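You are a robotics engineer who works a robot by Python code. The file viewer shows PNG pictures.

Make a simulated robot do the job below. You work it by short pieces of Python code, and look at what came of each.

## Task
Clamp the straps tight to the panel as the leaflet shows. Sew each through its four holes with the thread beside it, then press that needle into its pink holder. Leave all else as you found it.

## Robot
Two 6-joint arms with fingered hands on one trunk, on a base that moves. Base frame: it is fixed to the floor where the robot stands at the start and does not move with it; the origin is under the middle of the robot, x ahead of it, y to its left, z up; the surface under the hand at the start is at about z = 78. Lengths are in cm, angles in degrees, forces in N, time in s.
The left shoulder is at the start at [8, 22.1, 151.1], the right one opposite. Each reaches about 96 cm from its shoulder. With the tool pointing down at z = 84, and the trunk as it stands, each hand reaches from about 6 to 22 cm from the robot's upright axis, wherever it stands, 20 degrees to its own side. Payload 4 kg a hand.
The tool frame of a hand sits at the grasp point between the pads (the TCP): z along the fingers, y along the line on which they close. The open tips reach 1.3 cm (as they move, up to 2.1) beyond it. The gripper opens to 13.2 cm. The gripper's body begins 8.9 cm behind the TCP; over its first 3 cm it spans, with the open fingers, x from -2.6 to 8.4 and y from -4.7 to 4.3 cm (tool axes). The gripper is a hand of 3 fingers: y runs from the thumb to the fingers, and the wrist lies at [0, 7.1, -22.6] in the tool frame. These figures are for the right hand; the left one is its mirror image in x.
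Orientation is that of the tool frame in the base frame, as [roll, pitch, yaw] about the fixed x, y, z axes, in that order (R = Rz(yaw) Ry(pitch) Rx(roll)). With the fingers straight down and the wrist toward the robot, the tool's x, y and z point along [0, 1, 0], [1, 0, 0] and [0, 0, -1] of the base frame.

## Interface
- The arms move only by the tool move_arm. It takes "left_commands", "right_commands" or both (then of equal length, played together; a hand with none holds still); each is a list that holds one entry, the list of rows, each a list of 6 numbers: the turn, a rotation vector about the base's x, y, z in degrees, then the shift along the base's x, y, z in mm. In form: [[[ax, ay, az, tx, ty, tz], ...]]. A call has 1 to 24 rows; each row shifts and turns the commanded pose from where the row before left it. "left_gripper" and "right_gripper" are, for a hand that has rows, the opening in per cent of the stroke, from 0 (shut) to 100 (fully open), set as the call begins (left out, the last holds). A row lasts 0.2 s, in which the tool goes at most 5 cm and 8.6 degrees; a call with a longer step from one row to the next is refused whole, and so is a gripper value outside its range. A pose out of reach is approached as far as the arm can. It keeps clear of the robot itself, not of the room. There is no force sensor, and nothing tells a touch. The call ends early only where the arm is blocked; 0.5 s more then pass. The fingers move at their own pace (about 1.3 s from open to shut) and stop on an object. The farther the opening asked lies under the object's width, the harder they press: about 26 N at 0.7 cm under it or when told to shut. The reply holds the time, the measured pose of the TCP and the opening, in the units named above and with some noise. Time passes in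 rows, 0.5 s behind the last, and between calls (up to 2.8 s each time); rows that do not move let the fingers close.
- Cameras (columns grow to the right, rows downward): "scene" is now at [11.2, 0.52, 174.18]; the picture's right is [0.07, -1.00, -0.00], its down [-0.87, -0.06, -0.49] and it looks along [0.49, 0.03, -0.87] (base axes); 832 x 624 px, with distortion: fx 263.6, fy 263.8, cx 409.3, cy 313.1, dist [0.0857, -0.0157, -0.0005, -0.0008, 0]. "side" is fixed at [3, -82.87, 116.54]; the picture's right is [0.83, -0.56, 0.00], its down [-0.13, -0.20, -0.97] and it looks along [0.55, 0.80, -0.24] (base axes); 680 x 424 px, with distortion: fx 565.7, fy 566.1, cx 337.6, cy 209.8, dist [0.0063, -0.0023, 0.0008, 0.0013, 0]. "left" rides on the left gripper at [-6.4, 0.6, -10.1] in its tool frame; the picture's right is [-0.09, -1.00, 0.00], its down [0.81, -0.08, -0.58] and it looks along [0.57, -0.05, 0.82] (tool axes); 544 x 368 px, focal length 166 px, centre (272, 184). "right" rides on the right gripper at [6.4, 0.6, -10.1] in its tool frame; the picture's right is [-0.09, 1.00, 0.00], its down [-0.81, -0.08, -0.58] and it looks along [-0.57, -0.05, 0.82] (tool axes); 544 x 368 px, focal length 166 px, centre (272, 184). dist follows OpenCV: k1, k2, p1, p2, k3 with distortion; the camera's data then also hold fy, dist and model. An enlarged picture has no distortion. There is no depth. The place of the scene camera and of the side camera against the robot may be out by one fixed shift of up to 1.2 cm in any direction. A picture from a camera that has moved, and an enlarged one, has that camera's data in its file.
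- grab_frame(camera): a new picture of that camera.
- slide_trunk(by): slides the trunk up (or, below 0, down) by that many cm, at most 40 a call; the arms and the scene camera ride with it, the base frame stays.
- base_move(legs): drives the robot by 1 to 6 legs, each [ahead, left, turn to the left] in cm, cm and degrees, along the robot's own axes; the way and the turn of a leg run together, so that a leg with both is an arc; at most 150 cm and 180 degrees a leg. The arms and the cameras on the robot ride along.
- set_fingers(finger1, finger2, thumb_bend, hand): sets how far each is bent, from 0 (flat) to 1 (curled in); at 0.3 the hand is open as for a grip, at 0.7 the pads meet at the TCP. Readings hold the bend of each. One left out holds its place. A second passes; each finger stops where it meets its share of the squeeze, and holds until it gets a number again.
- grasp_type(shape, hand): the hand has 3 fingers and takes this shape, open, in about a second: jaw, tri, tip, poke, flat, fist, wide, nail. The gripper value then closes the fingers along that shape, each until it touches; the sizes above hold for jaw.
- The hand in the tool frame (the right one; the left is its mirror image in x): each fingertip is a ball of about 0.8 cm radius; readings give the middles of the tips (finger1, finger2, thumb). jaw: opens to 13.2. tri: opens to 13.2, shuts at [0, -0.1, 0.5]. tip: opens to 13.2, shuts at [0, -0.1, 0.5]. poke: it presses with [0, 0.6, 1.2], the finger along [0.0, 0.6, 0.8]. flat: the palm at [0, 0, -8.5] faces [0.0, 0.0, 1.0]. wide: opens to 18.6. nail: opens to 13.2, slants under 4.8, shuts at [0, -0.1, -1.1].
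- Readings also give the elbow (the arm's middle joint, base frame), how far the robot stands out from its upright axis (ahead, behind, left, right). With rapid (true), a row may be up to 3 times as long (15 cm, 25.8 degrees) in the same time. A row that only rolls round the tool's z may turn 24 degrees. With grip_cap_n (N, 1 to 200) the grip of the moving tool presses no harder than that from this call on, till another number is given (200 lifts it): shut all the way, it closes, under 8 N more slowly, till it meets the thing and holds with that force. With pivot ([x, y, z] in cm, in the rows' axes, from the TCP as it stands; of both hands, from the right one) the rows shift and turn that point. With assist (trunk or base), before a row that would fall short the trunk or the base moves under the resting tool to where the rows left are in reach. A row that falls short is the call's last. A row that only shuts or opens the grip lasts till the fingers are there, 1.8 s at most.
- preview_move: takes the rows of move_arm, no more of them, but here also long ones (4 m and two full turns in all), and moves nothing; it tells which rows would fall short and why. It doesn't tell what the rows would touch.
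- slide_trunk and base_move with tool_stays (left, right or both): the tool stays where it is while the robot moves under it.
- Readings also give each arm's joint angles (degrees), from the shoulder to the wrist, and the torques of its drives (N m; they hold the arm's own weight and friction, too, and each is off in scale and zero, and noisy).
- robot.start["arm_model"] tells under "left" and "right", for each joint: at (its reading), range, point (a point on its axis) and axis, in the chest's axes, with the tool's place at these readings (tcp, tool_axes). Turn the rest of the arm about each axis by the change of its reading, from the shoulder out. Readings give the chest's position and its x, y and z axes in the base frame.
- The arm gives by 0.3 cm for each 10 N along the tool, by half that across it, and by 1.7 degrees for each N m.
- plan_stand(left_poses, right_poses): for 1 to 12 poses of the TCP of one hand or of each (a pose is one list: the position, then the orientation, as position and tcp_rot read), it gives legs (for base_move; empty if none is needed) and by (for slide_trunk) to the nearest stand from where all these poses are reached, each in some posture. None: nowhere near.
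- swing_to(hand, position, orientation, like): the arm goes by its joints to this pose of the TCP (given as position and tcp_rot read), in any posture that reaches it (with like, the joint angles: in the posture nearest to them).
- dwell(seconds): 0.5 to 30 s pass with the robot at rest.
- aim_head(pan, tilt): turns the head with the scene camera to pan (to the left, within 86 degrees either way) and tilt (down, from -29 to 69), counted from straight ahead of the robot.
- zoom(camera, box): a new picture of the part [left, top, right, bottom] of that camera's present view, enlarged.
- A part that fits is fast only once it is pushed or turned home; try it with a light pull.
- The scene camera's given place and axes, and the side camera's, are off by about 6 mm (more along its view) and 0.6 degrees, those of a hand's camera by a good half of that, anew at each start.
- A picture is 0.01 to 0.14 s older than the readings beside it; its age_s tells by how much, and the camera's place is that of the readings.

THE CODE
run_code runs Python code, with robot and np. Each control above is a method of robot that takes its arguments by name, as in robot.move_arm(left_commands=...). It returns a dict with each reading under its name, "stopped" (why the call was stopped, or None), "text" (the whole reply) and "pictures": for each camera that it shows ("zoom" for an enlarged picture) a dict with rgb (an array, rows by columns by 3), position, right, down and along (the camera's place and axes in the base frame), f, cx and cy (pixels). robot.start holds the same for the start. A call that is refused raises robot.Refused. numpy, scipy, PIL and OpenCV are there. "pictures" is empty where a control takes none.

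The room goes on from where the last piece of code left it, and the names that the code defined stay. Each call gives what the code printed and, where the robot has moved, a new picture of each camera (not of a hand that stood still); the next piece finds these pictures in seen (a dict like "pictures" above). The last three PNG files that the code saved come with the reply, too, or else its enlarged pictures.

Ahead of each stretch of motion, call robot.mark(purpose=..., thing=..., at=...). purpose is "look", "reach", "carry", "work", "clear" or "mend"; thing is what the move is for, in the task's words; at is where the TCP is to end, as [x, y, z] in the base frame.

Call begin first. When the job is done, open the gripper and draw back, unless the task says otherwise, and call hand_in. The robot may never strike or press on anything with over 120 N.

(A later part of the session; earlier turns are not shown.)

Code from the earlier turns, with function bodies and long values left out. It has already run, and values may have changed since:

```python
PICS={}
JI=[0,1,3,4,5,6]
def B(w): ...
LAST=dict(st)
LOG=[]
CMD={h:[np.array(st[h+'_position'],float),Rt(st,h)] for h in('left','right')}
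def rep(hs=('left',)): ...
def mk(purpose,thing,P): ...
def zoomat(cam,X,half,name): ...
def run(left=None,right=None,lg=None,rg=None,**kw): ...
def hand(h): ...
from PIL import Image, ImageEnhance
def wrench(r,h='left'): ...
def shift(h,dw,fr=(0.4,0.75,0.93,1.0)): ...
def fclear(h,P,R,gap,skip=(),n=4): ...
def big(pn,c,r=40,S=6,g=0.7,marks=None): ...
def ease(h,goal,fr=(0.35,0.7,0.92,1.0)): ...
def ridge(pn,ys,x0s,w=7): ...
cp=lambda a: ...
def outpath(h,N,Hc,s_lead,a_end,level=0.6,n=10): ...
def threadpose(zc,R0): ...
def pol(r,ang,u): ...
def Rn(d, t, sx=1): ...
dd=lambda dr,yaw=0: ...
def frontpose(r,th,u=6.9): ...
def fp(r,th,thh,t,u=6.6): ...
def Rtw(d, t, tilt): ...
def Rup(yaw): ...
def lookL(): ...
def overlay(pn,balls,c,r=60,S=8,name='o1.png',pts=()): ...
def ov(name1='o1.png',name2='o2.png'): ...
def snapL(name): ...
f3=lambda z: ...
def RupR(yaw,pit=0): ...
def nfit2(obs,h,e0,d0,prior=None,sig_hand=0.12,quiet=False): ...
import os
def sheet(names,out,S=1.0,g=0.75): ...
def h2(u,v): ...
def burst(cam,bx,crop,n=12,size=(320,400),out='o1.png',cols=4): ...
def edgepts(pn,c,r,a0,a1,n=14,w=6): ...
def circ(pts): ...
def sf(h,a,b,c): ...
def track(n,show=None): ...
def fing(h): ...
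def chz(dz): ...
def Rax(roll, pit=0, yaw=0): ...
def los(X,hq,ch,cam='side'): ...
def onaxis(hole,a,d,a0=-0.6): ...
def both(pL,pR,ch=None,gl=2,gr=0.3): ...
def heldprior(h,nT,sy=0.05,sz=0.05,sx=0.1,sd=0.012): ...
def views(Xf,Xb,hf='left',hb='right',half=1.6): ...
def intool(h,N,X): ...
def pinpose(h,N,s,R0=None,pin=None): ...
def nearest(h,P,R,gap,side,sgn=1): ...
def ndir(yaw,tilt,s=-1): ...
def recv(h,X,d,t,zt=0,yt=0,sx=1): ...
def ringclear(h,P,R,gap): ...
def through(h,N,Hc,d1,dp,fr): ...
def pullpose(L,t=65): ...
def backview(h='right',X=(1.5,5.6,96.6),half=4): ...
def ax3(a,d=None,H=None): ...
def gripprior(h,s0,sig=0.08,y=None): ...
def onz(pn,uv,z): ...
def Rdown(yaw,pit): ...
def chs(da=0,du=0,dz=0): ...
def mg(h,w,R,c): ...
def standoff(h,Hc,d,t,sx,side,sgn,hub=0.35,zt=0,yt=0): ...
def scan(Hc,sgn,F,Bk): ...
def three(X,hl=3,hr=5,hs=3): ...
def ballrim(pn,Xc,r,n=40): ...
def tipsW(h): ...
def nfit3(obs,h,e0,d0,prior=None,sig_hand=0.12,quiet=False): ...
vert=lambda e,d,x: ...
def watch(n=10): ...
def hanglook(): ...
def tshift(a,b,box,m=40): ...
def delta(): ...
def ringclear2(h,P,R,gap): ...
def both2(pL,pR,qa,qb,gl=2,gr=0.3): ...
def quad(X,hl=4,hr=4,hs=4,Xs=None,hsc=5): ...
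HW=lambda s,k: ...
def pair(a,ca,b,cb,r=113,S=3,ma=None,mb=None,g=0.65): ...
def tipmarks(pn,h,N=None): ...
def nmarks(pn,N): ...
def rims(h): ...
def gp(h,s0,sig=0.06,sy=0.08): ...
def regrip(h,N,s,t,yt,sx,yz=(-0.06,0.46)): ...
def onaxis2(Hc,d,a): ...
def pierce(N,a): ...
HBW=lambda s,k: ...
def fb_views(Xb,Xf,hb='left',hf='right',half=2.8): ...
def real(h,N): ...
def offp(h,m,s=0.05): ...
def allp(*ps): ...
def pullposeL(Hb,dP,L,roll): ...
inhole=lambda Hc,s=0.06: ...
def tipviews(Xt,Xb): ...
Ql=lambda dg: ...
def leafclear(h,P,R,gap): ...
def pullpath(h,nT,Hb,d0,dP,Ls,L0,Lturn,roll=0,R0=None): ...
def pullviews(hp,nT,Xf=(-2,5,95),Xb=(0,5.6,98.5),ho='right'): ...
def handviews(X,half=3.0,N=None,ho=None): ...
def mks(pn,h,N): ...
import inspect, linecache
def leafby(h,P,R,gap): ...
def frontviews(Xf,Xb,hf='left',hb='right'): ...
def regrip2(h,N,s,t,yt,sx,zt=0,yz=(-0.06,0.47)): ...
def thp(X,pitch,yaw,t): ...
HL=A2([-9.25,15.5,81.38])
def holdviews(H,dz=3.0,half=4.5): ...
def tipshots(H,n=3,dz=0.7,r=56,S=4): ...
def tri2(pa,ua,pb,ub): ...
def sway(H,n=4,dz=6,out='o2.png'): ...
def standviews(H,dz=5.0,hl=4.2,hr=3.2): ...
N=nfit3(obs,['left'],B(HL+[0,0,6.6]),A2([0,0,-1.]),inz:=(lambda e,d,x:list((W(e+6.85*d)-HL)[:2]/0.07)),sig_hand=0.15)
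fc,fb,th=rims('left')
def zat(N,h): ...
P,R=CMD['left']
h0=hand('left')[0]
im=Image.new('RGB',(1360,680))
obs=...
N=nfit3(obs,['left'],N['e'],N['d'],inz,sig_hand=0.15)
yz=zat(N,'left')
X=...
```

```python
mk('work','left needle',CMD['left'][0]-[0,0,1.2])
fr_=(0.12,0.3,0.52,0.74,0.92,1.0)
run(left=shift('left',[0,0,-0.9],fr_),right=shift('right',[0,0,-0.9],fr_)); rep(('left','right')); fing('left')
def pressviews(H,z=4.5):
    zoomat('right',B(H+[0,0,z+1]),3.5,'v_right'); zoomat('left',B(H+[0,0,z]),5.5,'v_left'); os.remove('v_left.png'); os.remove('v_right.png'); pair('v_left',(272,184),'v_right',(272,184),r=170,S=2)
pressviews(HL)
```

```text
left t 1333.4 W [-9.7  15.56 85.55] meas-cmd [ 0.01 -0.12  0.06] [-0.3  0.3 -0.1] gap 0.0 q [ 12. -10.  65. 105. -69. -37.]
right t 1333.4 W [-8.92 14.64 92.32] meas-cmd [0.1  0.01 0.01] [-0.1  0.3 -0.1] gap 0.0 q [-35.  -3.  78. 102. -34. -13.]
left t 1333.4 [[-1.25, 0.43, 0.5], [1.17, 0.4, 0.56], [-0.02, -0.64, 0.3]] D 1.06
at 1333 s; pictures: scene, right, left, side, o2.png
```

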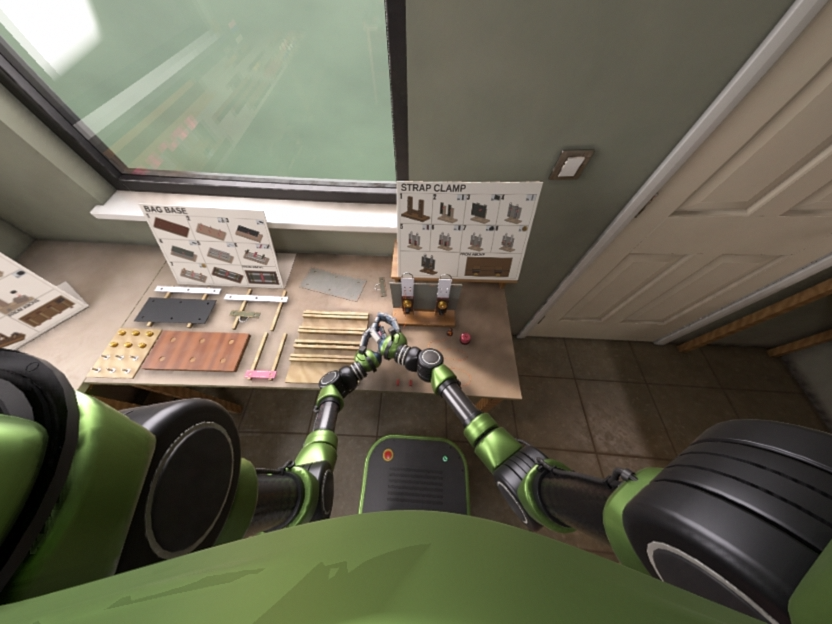

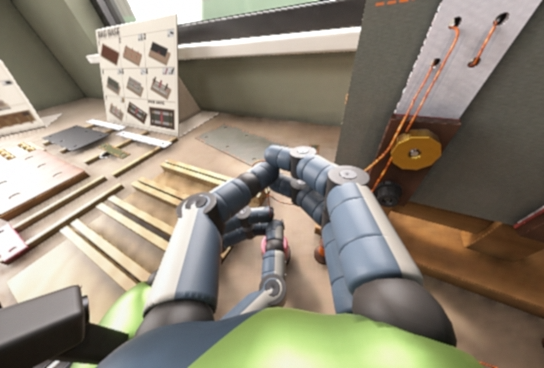

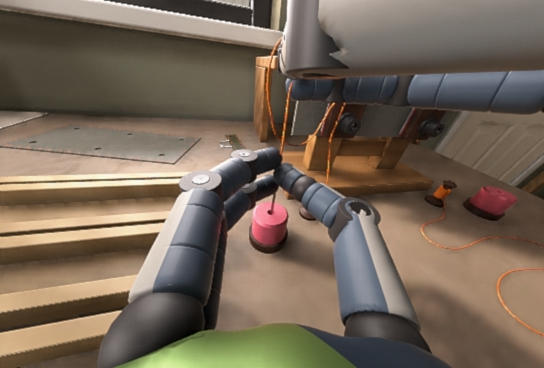

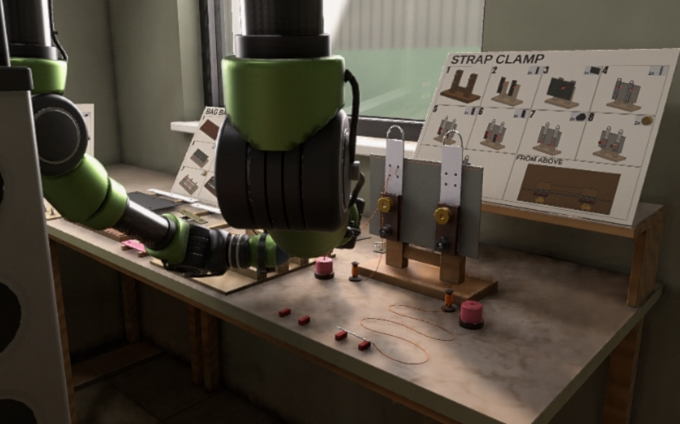

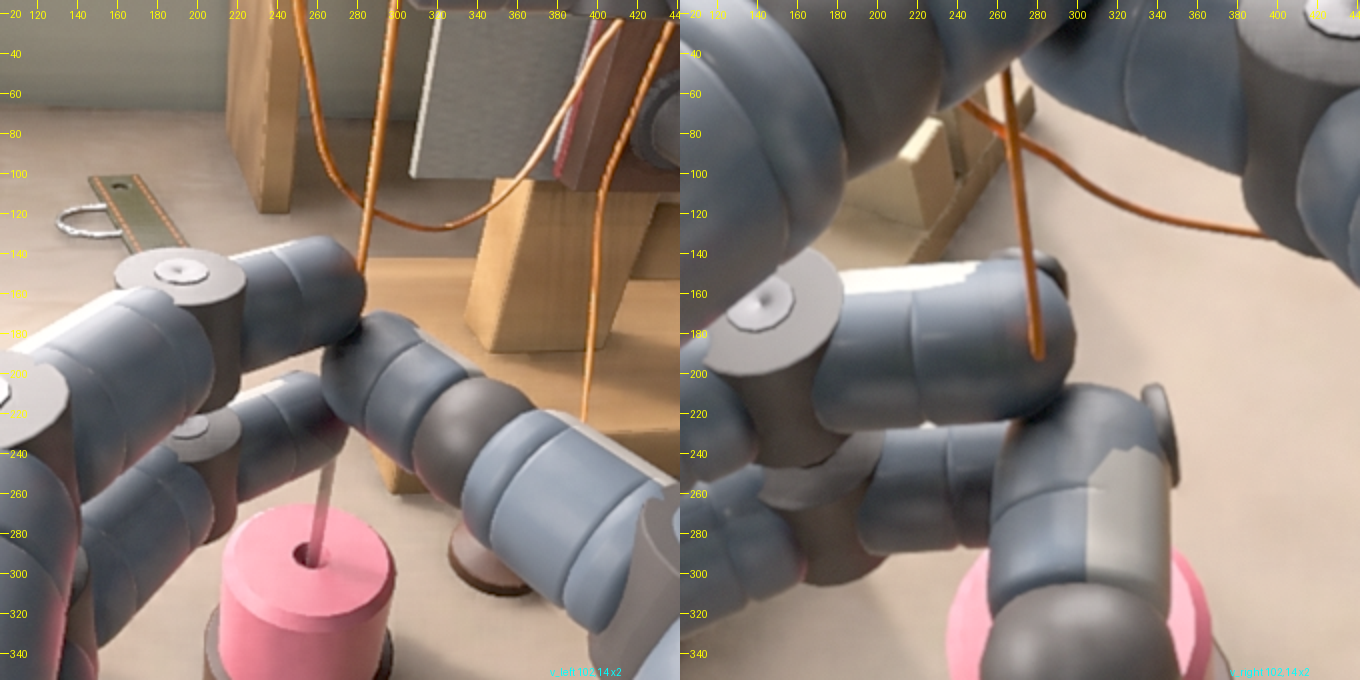

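```python
print(fclear('left',CMD['left'][0]-[0,0,0.8],CMD['left'][1],0))
run(left=shift('left',[0,0,-0.8],fr_),right=shift('right',[0,0,-0.8],fr_)); rep(('left','right')); fing('left')
pressviews(HL)
```

```text
[(0.8, 'table', 'wrist'), (1.0, 'holdL', 'hub'), (1.3, 'rack', 'palm'), (4.3, 'spoolL', 'thumb')]
left t 1334.9 W [-9.64 15.64 84.71] meas-cmd [ 0.07 -0.04  0.02] [-0.3  0.3 -0.1] gap 0.0 q [ 12.  -9.  63. 106. -69. -39.]
right t 1334.9 W [-8.95 14.6  91.48] meas-cmd [ 0.07 -0.03 -0.03] [-0.1  0.3 -0.1] gap 0.0 q [-35.  -2.  76. 104. -34. -15.]
left t 1334.9 [[-1.25, 0.43, 0.5], [1.17, 0.4, 0.56], [-0.02, -0.64, 0.3]] D 1.06
at 1335 s; pictures: scene, right, left, side, o2.png
```

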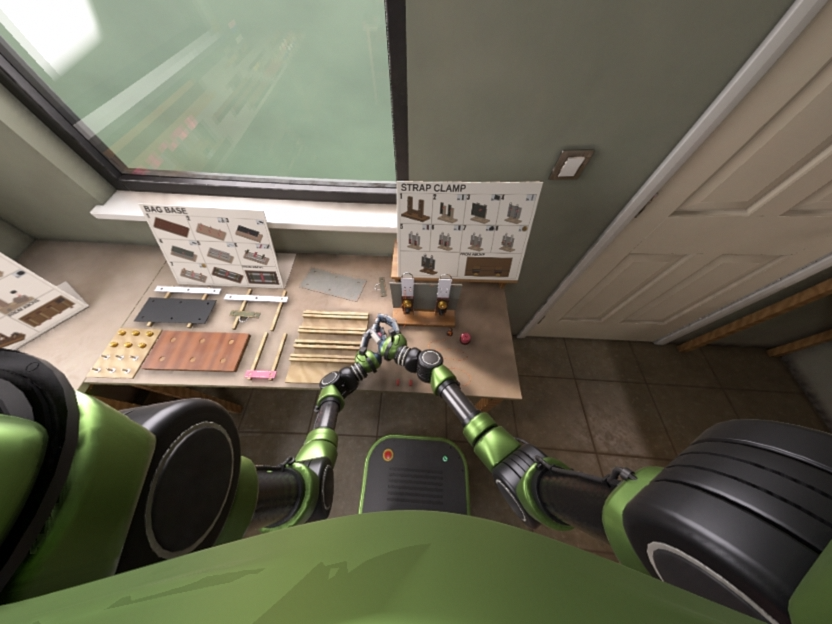

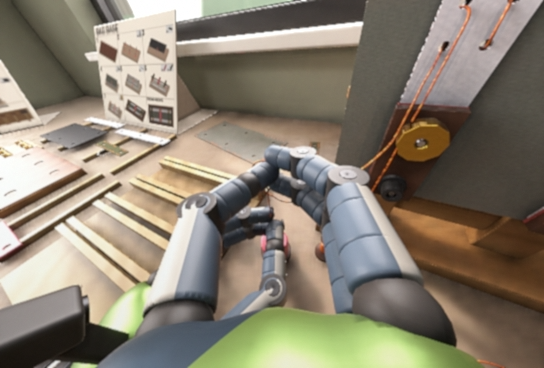

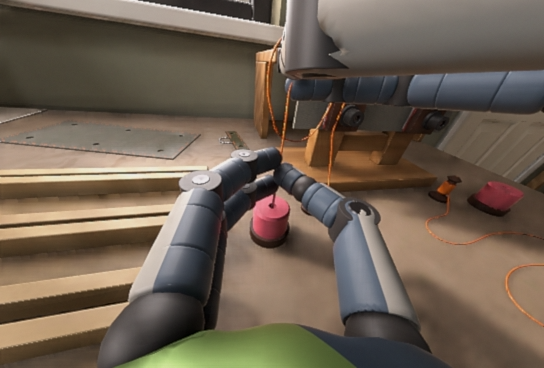

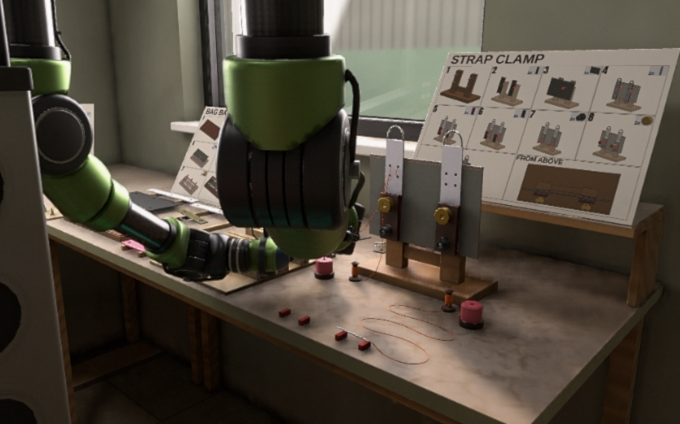

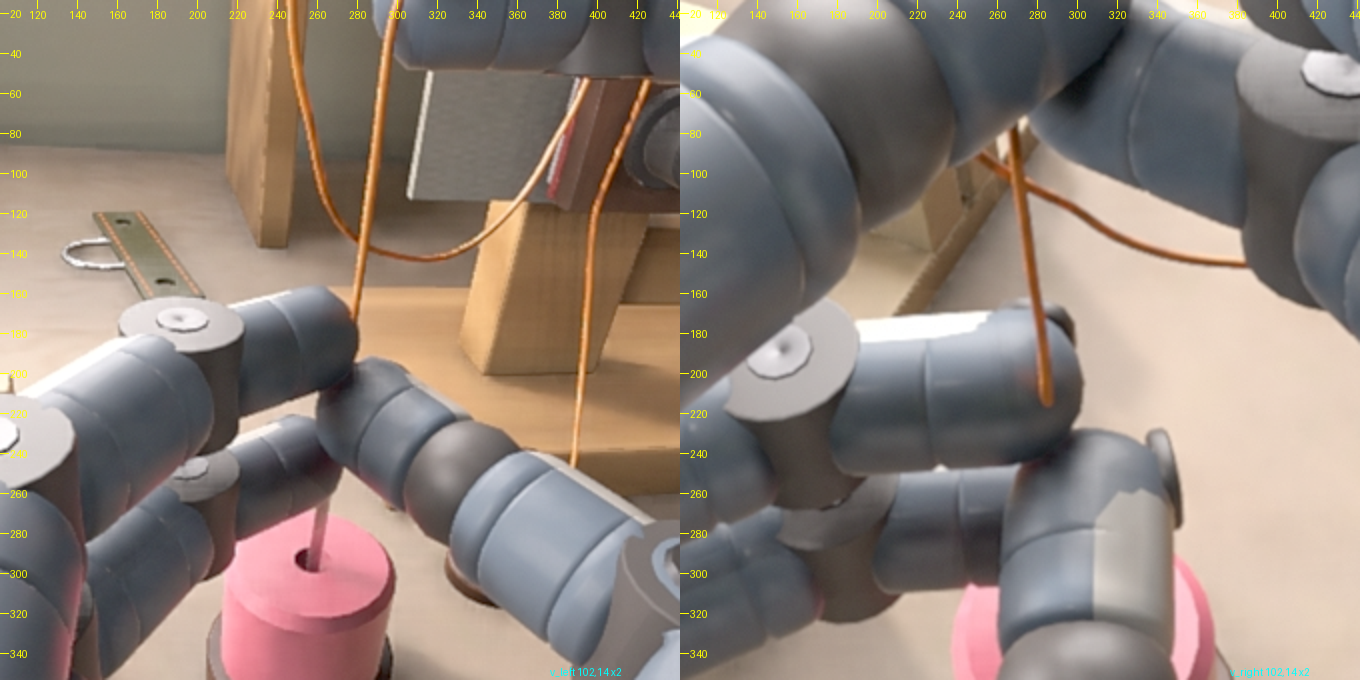

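```python
P,R=CMD['left']; R2=Rdown(-12,2.5); X=P+R@[0,0,0.45]; g=(X-[0,0,0.6]-R2@[0,0,0.45],R2); print(fclear('left',*g,0))
run(left=ease('left',g,(0.15,0.4,0.65,0.88,1.0)),right=shift('right',[0,0,-0.6],(0.15,0.4,0.65,0.88,1.0))); rep(('left','right')); fing('left')
pressviews(HL)
```

```text
[(0.5, 'holdL', 'hub'), (0.8, 'table', 'box'), (1.1, 'rack', 'palm'), (3.9, 'spoolL', 'thumb')]
left t 1336.6 W [-9.6  15.51 84.19] meas-cmd [ 0.11 -0.17  0.09] [ 0.1  0.1 -0.1] gap 0.0 q [ 12.  -9.  63. 104. -68. -36.]
right t 1336.6 W [-9.   14.73 90.82] meas-cmd [ 0.02  0.1  -0.09] [-0.1  0.3 -0.1] gap 0.0 q [-35.  -2.  74. 106. -34. -17.]
left t 1336.6 [[-1.26, 0.53, 0.41], [1.17, 0.4, 0.56], [-0.02, -0.64, 0.3]] D 1.10
at 1337 s; pictures: scene, right, left, side, o2.png
```

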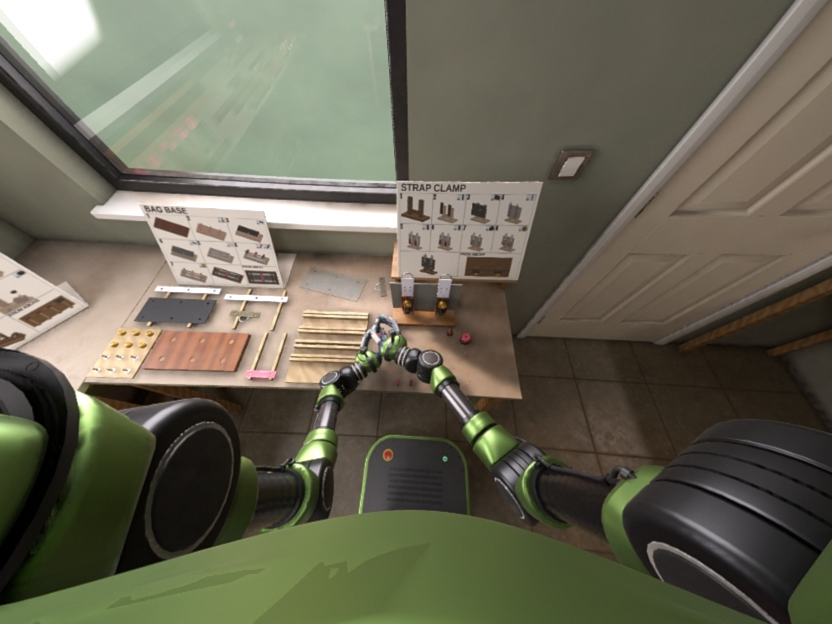

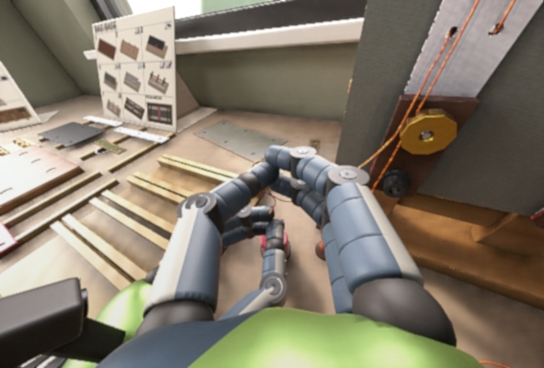

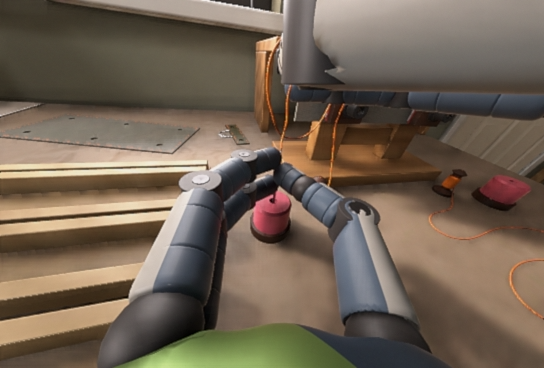

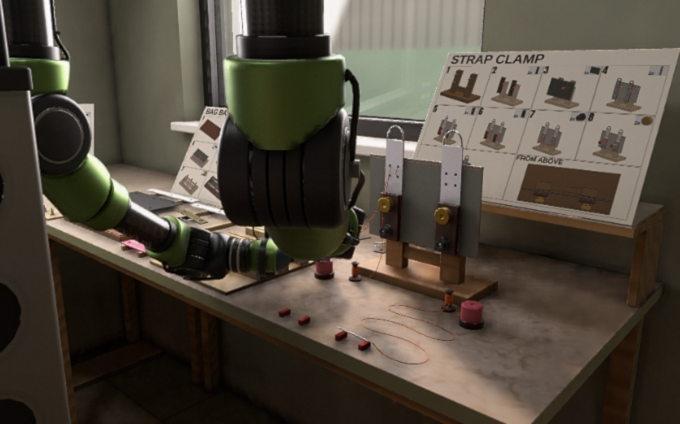

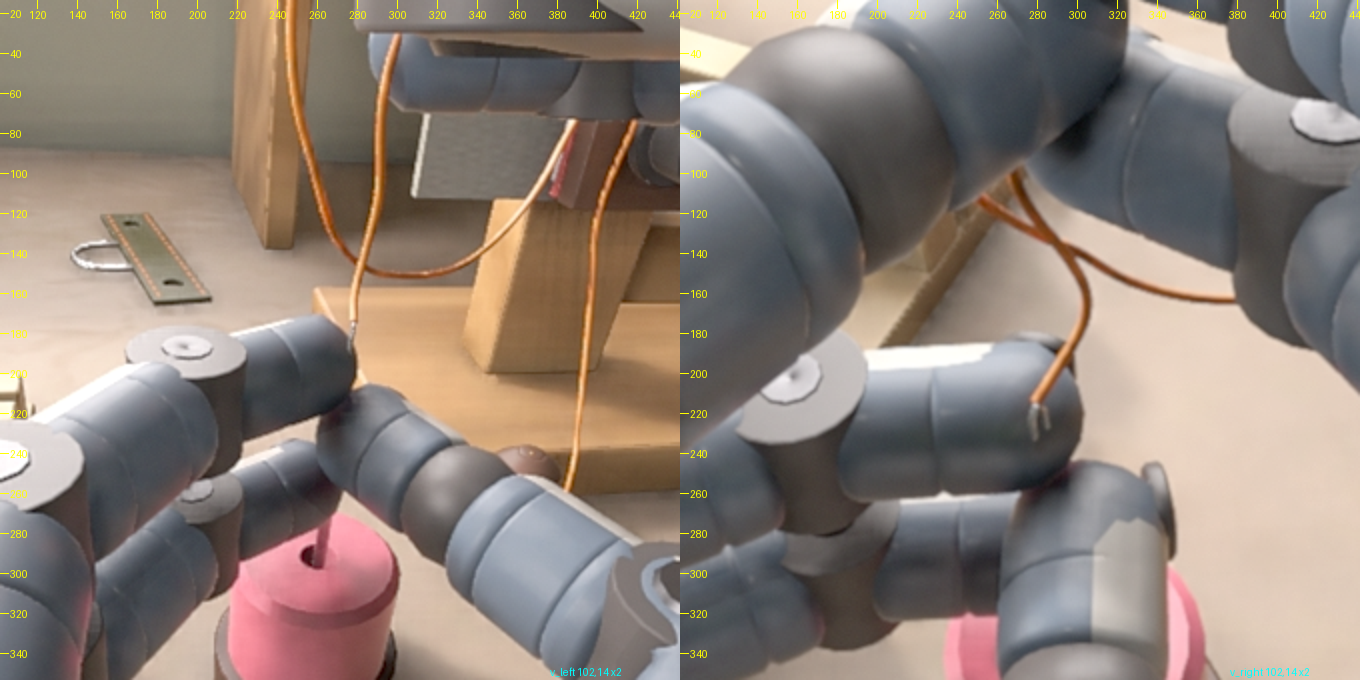

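```python
ey=tri2('v_left',(278.5,174),'v_right',(279,213)); print(ey,'depth',7.2-(ey[0][2]-81.38))
print(LAST['left_joint torques'] if 'left_joint torques' in LAST else [k for k in LAST if 'left' in k])
for L in LOG[-5:]: print(L['t'],[v for k,v in L.items() if k.startswith('left') and 'torq' in k])
zoomat('side',B([-9.25,15.5,80]),2.5,'v_side')
```

```text
(array([-9.39, 15.36, 86.25]), 0.06) depth 2.328757726043105
[4.88, 1.0, 0.85, 5.77, -0.13, -0.15, 0.07]
1326.6 [[4.22, 3.22, 0.71, 7.1, 0.58, -0.47, -0.29]]
1331.7 [[4.61, 2.65, 0.79, 7.03, 0.47, -0.54, -0.29]]
1333.4 [[4.74, 3.24, 0.62, 6.85, 0.48, -0.6, -0.26]]
1334.9 [[5.06, 3.45, 0.76, 6.67, 0.45, -0.68, -0.3]]
1336.6 [[4.88, 1.0, 0.85, 5.77, -0.13, -0.15, 0.07]]
at 1337 s; pictures: v_side.png
```

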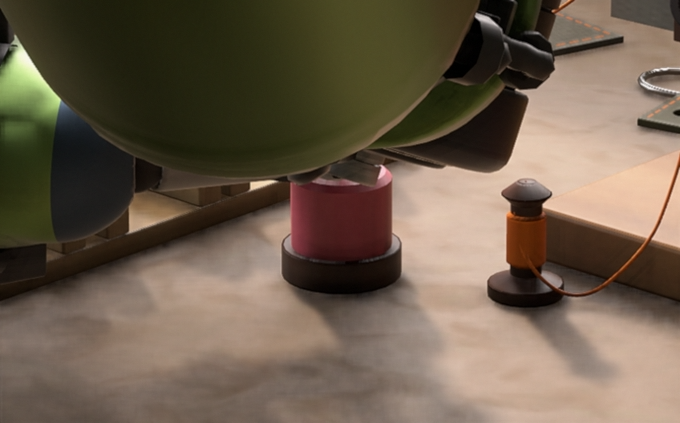

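```python
run(left=shift('left',[0,0,0.4],(0.25,0.6,0.9,1.0)),right=shift('right',[0,0,0.4],(0.25,0.6,0.9,1.0))); rep(('left',)); fing('left'); print(LAST['left_joint torques'] if 'left_joint torques' in LAST else [v for k,v in LAST.items() if k.startswith('left') and 'torq' in k])
PICS['l0']=dict(PICS['v_left']); PICS['r0']=dict(PICS['v_right'])
pressviews(HL)
```

```text
left t 1337.8 W [-9.69 15.48 84.31] meas-cmd [ 0.02 -0.2  -0.19] [ 0.   0.2 -0.1] gap 0.0 q [ 12. -10.  65. 104. -68. -36.]
left t 1337.8 [[-1.26, 0.53, 0.41], [1.17, 0.4, 0.56], [-0.02, -0.64, 0.3]] D 1.10
[4.79, 3.0, 0.77, 6.9, 0.4, -0.67, -0.27]
at 1338 s; pictures: scene, right, left, side, o2.png
```

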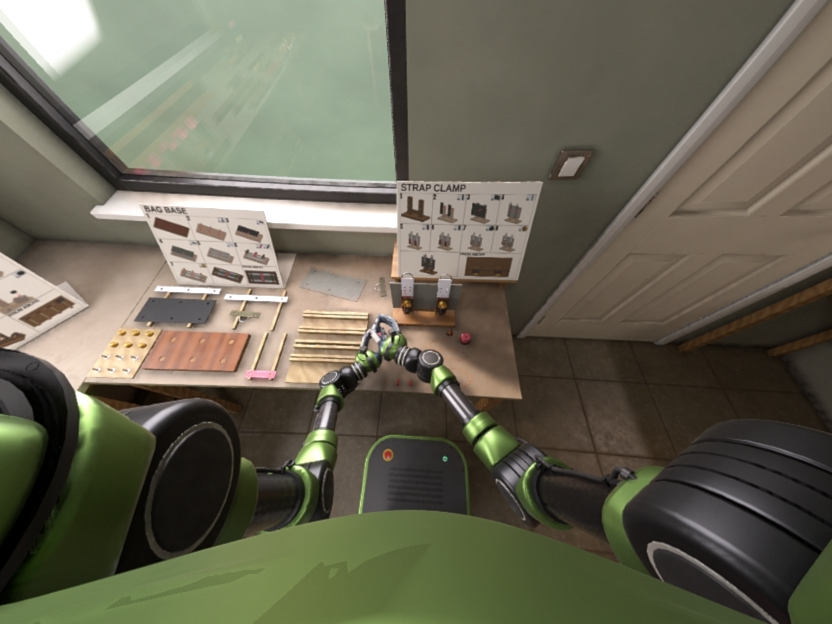

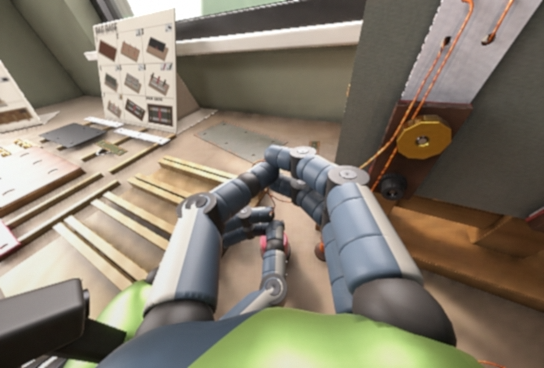

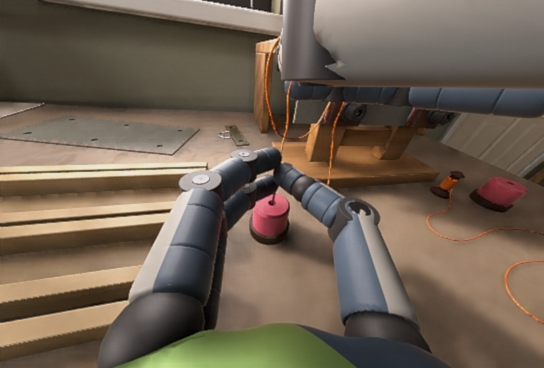

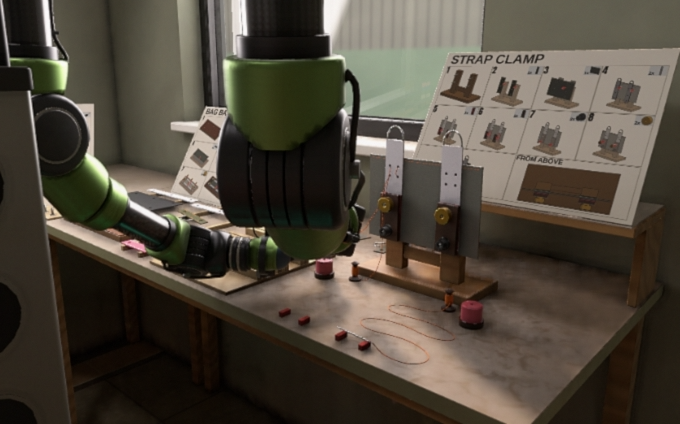

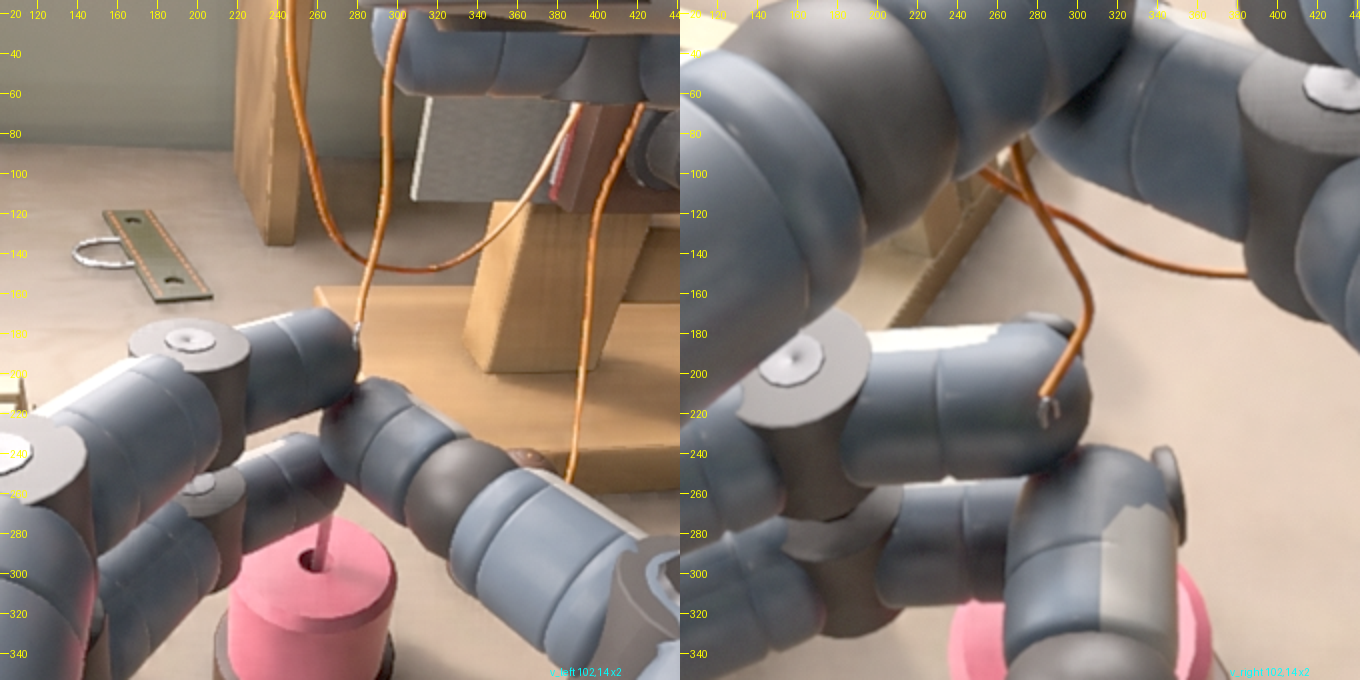

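```python
run(left=shift('left',[0,0,0.5],(0.25,0.6,0.9,1.0)),right=shift('right',[0,0,0.2],(0.25,0.6,0.9,1.0))); rep(('left',)); fing('left'); print([v for k,v in LAST.items() if k.startswith('left') and 'torq' in k])
pressviews(HL)
```

```text
left t 1338.8 W [-9.73 15.4  85.02] meas-cmd [-0.02 -0.29  0.02] [ 0.   0.1 -0.1] gap 0.0 q [ 12. -10.  66. 104. -67. -35.]
left t 1338.8 [[-1.26, 0.53, 0.41], [1.17, 0.4, 0.56], [-0.02, -0.64, 0.3]] D 1.10
[[4.4, 2.3, 0.52, 7.47, 0.42, -0.51, -0.23]]
at 1339 s; pictures: scene, left, side, o2.png
```

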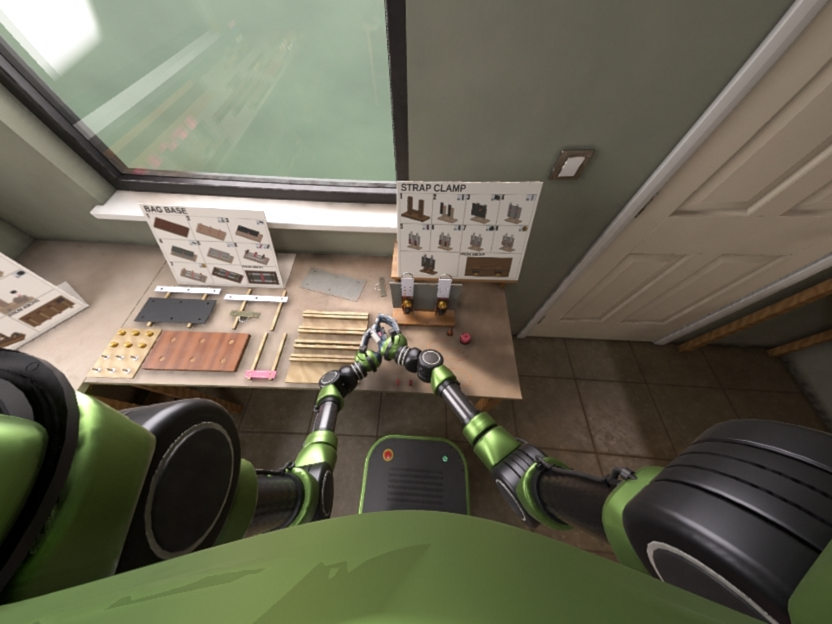

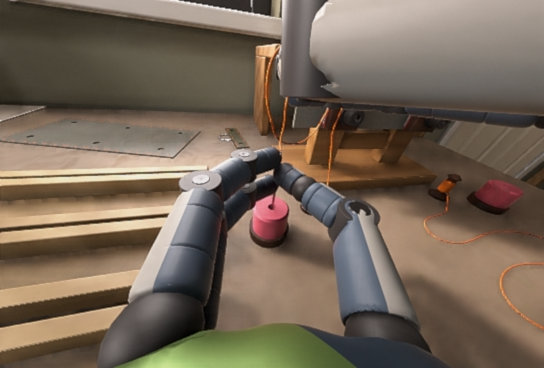

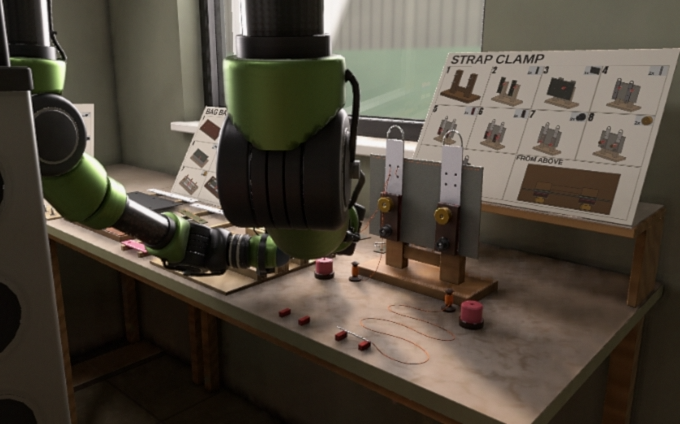

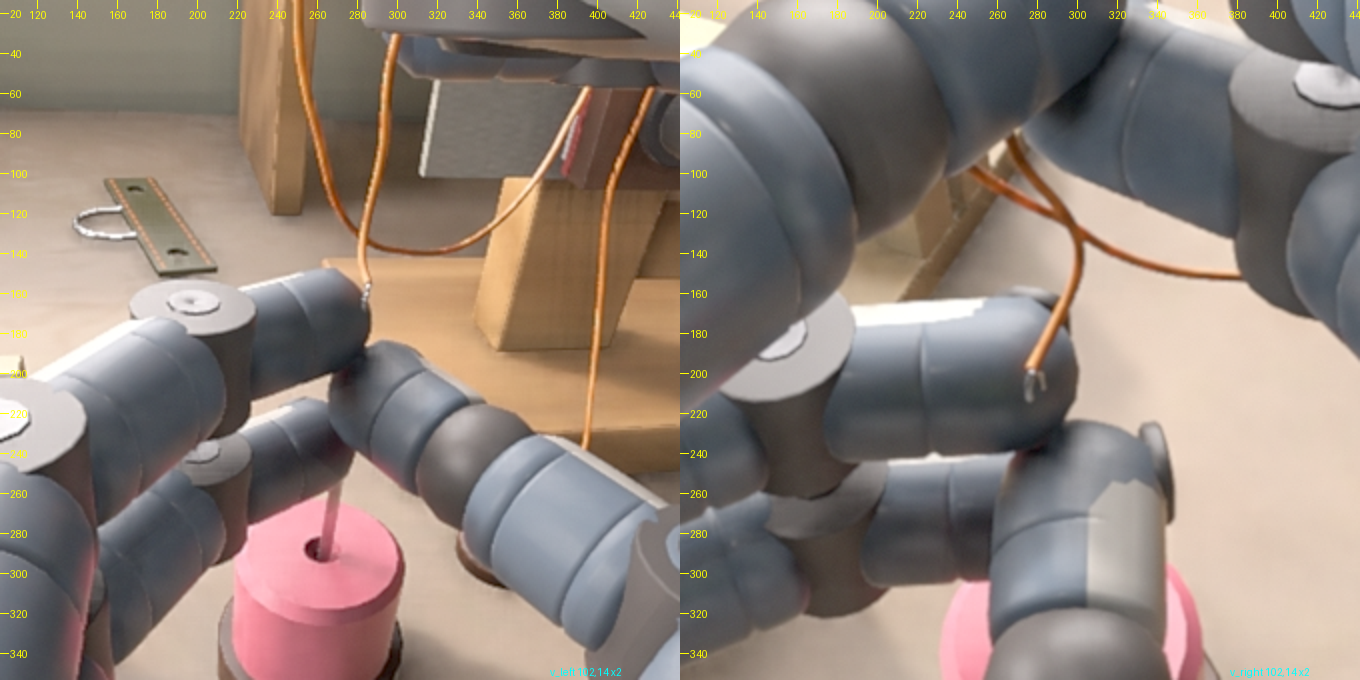

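```python
tq=lambda h:[v for k,v in LAST.items() if k.startswith(h) and 'torq' in k][0]
run(left=shift('left',[0.05,0.2,-0.55],(0.3,0.7,1.0,1.0,1.0)),right=shift('right',[0,0,-0.2],(0.3,0.7,1.0)),lg=0,grip_cap_n=14); rep(('left',)); fing('left'); print(tq('left'))
run(left=shift('left',[0,0,-0.7],(0.2,0.45,0.7,0.9,1.0))); rep(('left',)); fing('left'); print(tq('left'))
pressviews(HL)
```

```text
left t 1339.8 W [-9.61 15.72 84.42] meas-cmd [ 0.05 -0.17 -0.03] [ 0.1  0.2 -0.3] gap 0.0 q [ 12. -10.  64. 104. -68. -36.]
left t 1339.8 [[-1.26, 0.53, 0.41], [1.22, 0.35, 0.47], [-0.03, -0.47, 0.25]] D 0.91
[4.16, 2.96, 0.81, 6.81, 0.57, -0.42, -0.31]
left t 1341.1 W [-9.59 15.62 84.  ] meas-cmd [ 0.06 -0.26  0.25] [ 0.1 -0.1 -0.2] gap 0.0 q [ 12.  -9.  63. 104. -68. -37.]
left t 1341.1 [[-1.21, 0.45, 0.48], [1.22, 0.35, 0.47], [-0.09, -0.57, 0.27]] D 0.97
[4.78, 0.49, 0.7, 3.34, -0.32, 0.7, 0.4]
at 1341 s; pictures: scene, left, side, o2.png
```

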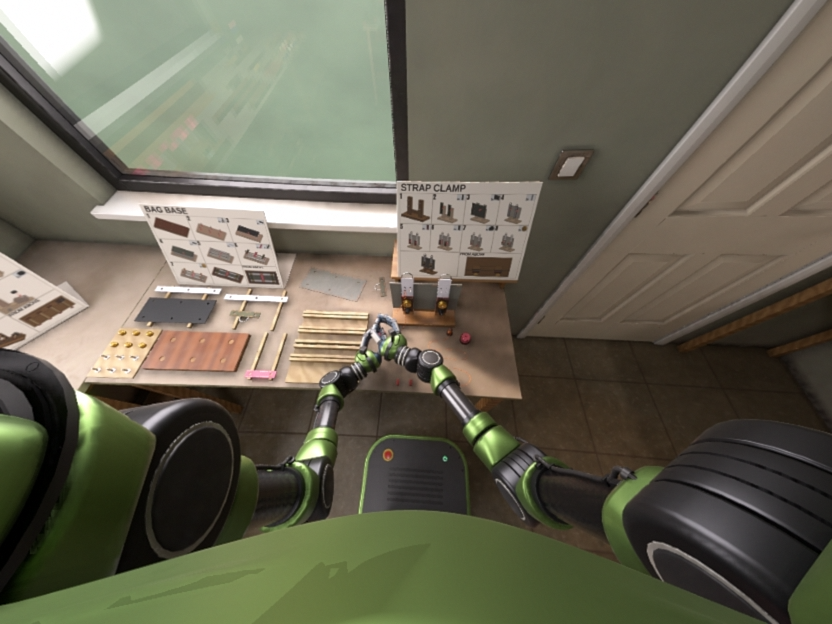

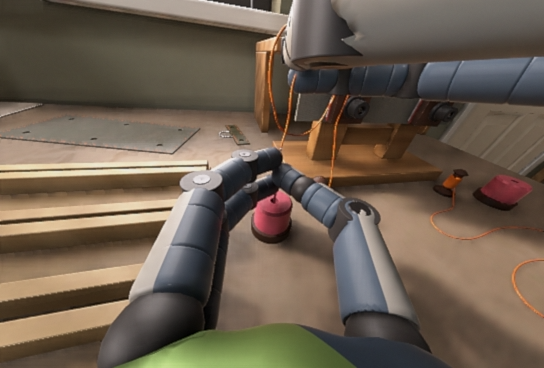

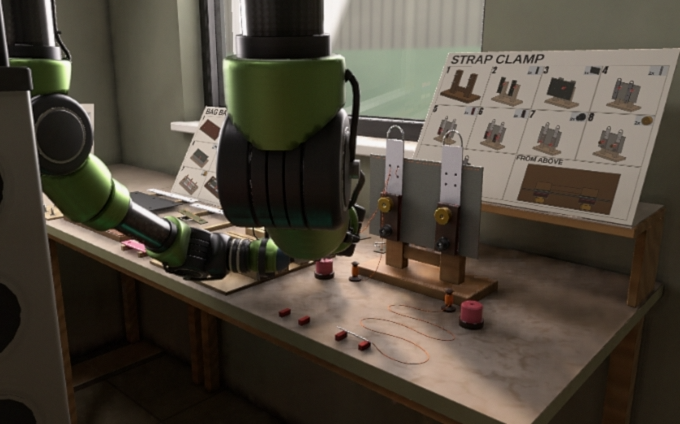

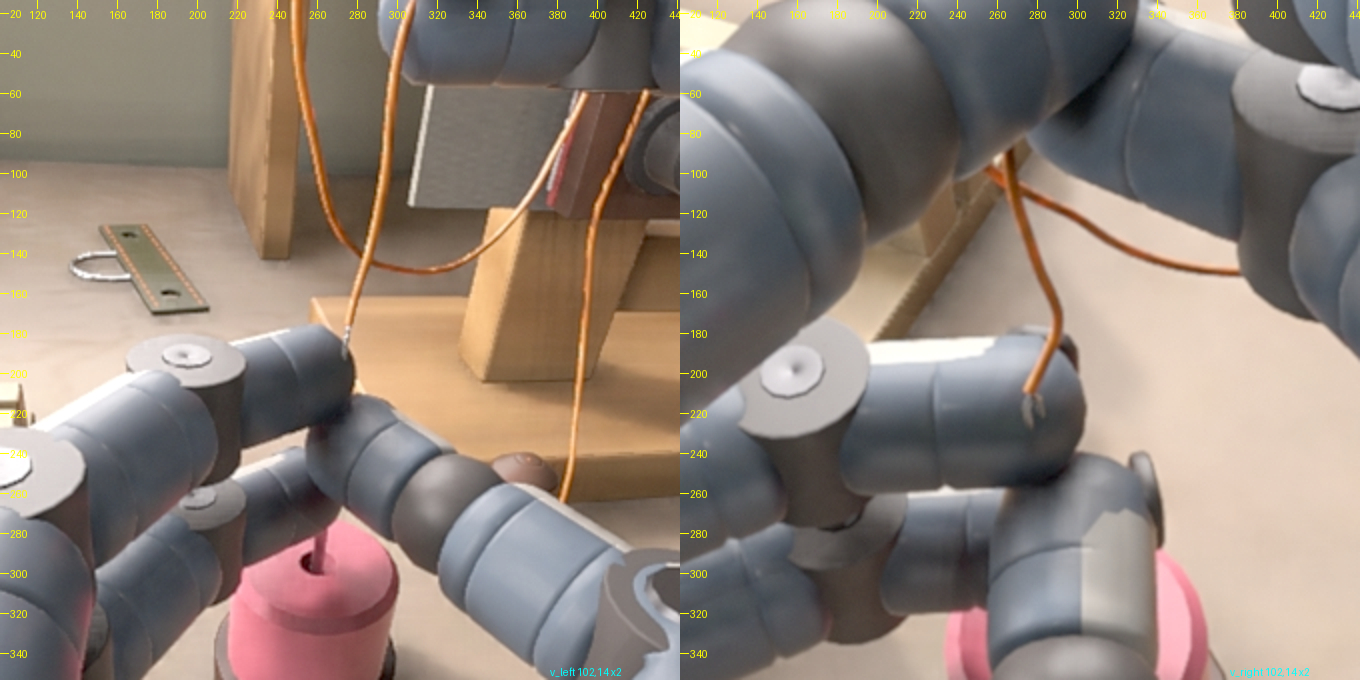

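```python
ey=tri2('v_left',(275,177),'v_right',(276,210)); print(ey,'depth',7.2-(ey[0][2]-81.38))
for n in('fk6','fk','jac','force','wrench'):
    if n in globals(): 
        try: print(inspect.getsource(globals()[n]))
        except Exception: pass
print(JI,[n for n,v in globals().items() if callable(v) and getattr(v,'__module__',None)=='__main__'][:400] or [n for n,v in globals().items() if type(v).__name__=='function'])
```

```text
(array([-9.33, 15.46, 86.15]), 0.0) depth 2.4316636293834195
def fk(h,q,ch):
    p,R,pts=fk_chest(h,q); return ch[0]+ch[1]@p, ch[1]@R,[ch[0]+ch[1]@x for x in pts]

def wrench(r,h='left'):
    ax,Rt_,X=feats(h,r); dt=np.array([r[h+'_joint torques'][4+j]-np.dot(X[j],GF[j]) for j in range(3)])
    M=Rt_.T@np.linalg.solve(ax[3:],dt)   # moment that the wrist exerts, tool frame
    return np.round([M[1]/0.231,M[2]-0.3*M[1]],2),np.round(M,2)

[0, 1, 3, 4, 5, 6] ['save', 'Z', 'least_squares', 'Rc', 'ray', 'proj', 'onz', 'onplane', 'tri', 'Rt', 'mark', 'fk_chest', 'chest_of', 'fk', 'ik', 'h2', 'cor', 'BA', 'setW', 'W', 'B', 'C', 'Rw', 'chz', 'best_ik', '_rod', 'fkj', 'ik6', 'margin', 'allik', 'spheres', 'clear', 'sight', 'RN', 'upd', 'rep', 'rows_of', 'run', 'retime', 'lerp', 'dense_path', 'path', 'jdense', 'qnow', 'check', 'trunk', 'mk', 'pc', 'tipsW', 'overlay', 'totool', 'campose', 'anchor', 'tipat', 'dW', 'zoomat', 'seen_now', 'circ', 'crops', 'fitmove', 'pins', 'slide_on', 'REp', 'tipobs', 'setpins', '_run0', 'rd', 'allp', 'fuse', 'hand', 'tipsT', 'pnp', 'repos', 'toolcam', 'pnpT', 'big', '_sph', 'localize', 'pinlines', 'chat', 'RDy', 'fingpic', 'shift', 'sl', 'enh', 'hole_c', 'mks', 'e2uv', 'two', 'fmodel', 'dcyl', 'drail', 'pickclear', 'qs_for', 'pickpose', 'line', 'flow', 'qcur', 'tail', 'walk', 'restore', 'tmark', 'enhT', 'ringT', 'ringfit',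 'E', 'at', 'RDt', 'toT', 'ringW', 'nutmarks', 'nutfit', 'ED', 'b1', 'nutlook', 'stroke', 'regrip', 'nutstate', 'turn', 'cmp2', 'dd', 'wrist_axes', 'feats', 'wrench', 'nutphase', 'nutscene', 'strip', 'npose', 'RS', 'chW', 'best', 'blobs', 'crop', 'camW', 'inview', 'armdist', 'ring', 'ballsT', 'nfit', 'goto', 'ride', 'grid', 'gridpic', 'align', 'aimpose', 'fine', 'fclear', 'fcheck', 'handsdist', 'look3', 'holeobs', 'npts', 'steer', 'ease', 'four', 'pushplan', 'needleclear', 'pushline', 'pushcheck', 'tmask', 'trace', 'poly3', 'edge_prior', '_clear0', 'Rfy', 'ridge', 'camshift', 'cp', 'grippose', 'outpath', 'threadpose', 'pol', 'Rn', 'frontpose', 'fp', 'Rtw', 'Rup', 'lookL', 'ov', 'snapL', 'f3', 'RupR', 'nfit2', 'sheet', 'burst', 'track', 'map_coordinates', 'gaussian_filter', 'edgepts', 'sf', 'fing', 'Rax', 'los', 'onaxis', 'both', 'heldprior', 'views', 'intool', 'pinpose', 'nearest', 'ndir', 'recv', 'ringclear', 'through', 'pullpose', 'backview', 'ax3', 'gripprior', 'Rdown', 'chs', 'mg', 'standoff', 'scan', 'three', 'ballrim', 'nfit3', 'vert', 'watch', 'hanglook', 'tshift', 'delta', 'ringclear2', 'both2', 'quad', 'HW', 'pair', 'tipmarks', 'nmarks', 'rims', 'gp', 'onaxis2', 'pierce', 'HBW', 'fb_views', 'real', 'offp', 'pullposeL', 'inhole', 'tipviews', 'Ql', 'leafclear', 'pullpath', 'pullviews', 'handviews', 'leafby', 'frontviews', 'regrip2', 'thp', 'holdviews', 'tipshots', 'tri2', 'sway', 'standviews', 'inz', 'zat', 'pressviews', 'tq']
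at 1341 s; pictures: none, as the robot has not moved
```

```python
print(wrench(LAST,'left'))
run(left=shift('left',[0,0.05,-0.45],(0.2,0.45,0.7,0.9,1.0)),lg=0,grip_cap_n=20); rep(('left',)); fing('left'); print(tq('left'),wrench(LAST,'left'))
pressviews(HL)
```

```text
(array([7.46, 0.03]), array([-0.32,  1.72,  0.55]))
left t 1342.2 W [-9.53 15.67 83.82] meas-cmd [ 0.13 -0.27  0.52] [ 0.1 -0.2 -0.4] gap 0.0 q [ 12.  -8.  61. 105. -69. -38.]
left t 1342.2 [[-1.21, 0.45, 0.48], [1.22, 0.35, 0.47], [-0.09, -0.57, 0.27]] D 0.97
[4.51, -0.37, 0.67, 2.31, -0.68, 1.16, 0.7] (array([10.56,  0.03]), array([-0.36,  2.44,  0.76]))
at 1342 s; pictures: scene, left, side, o2.png
```

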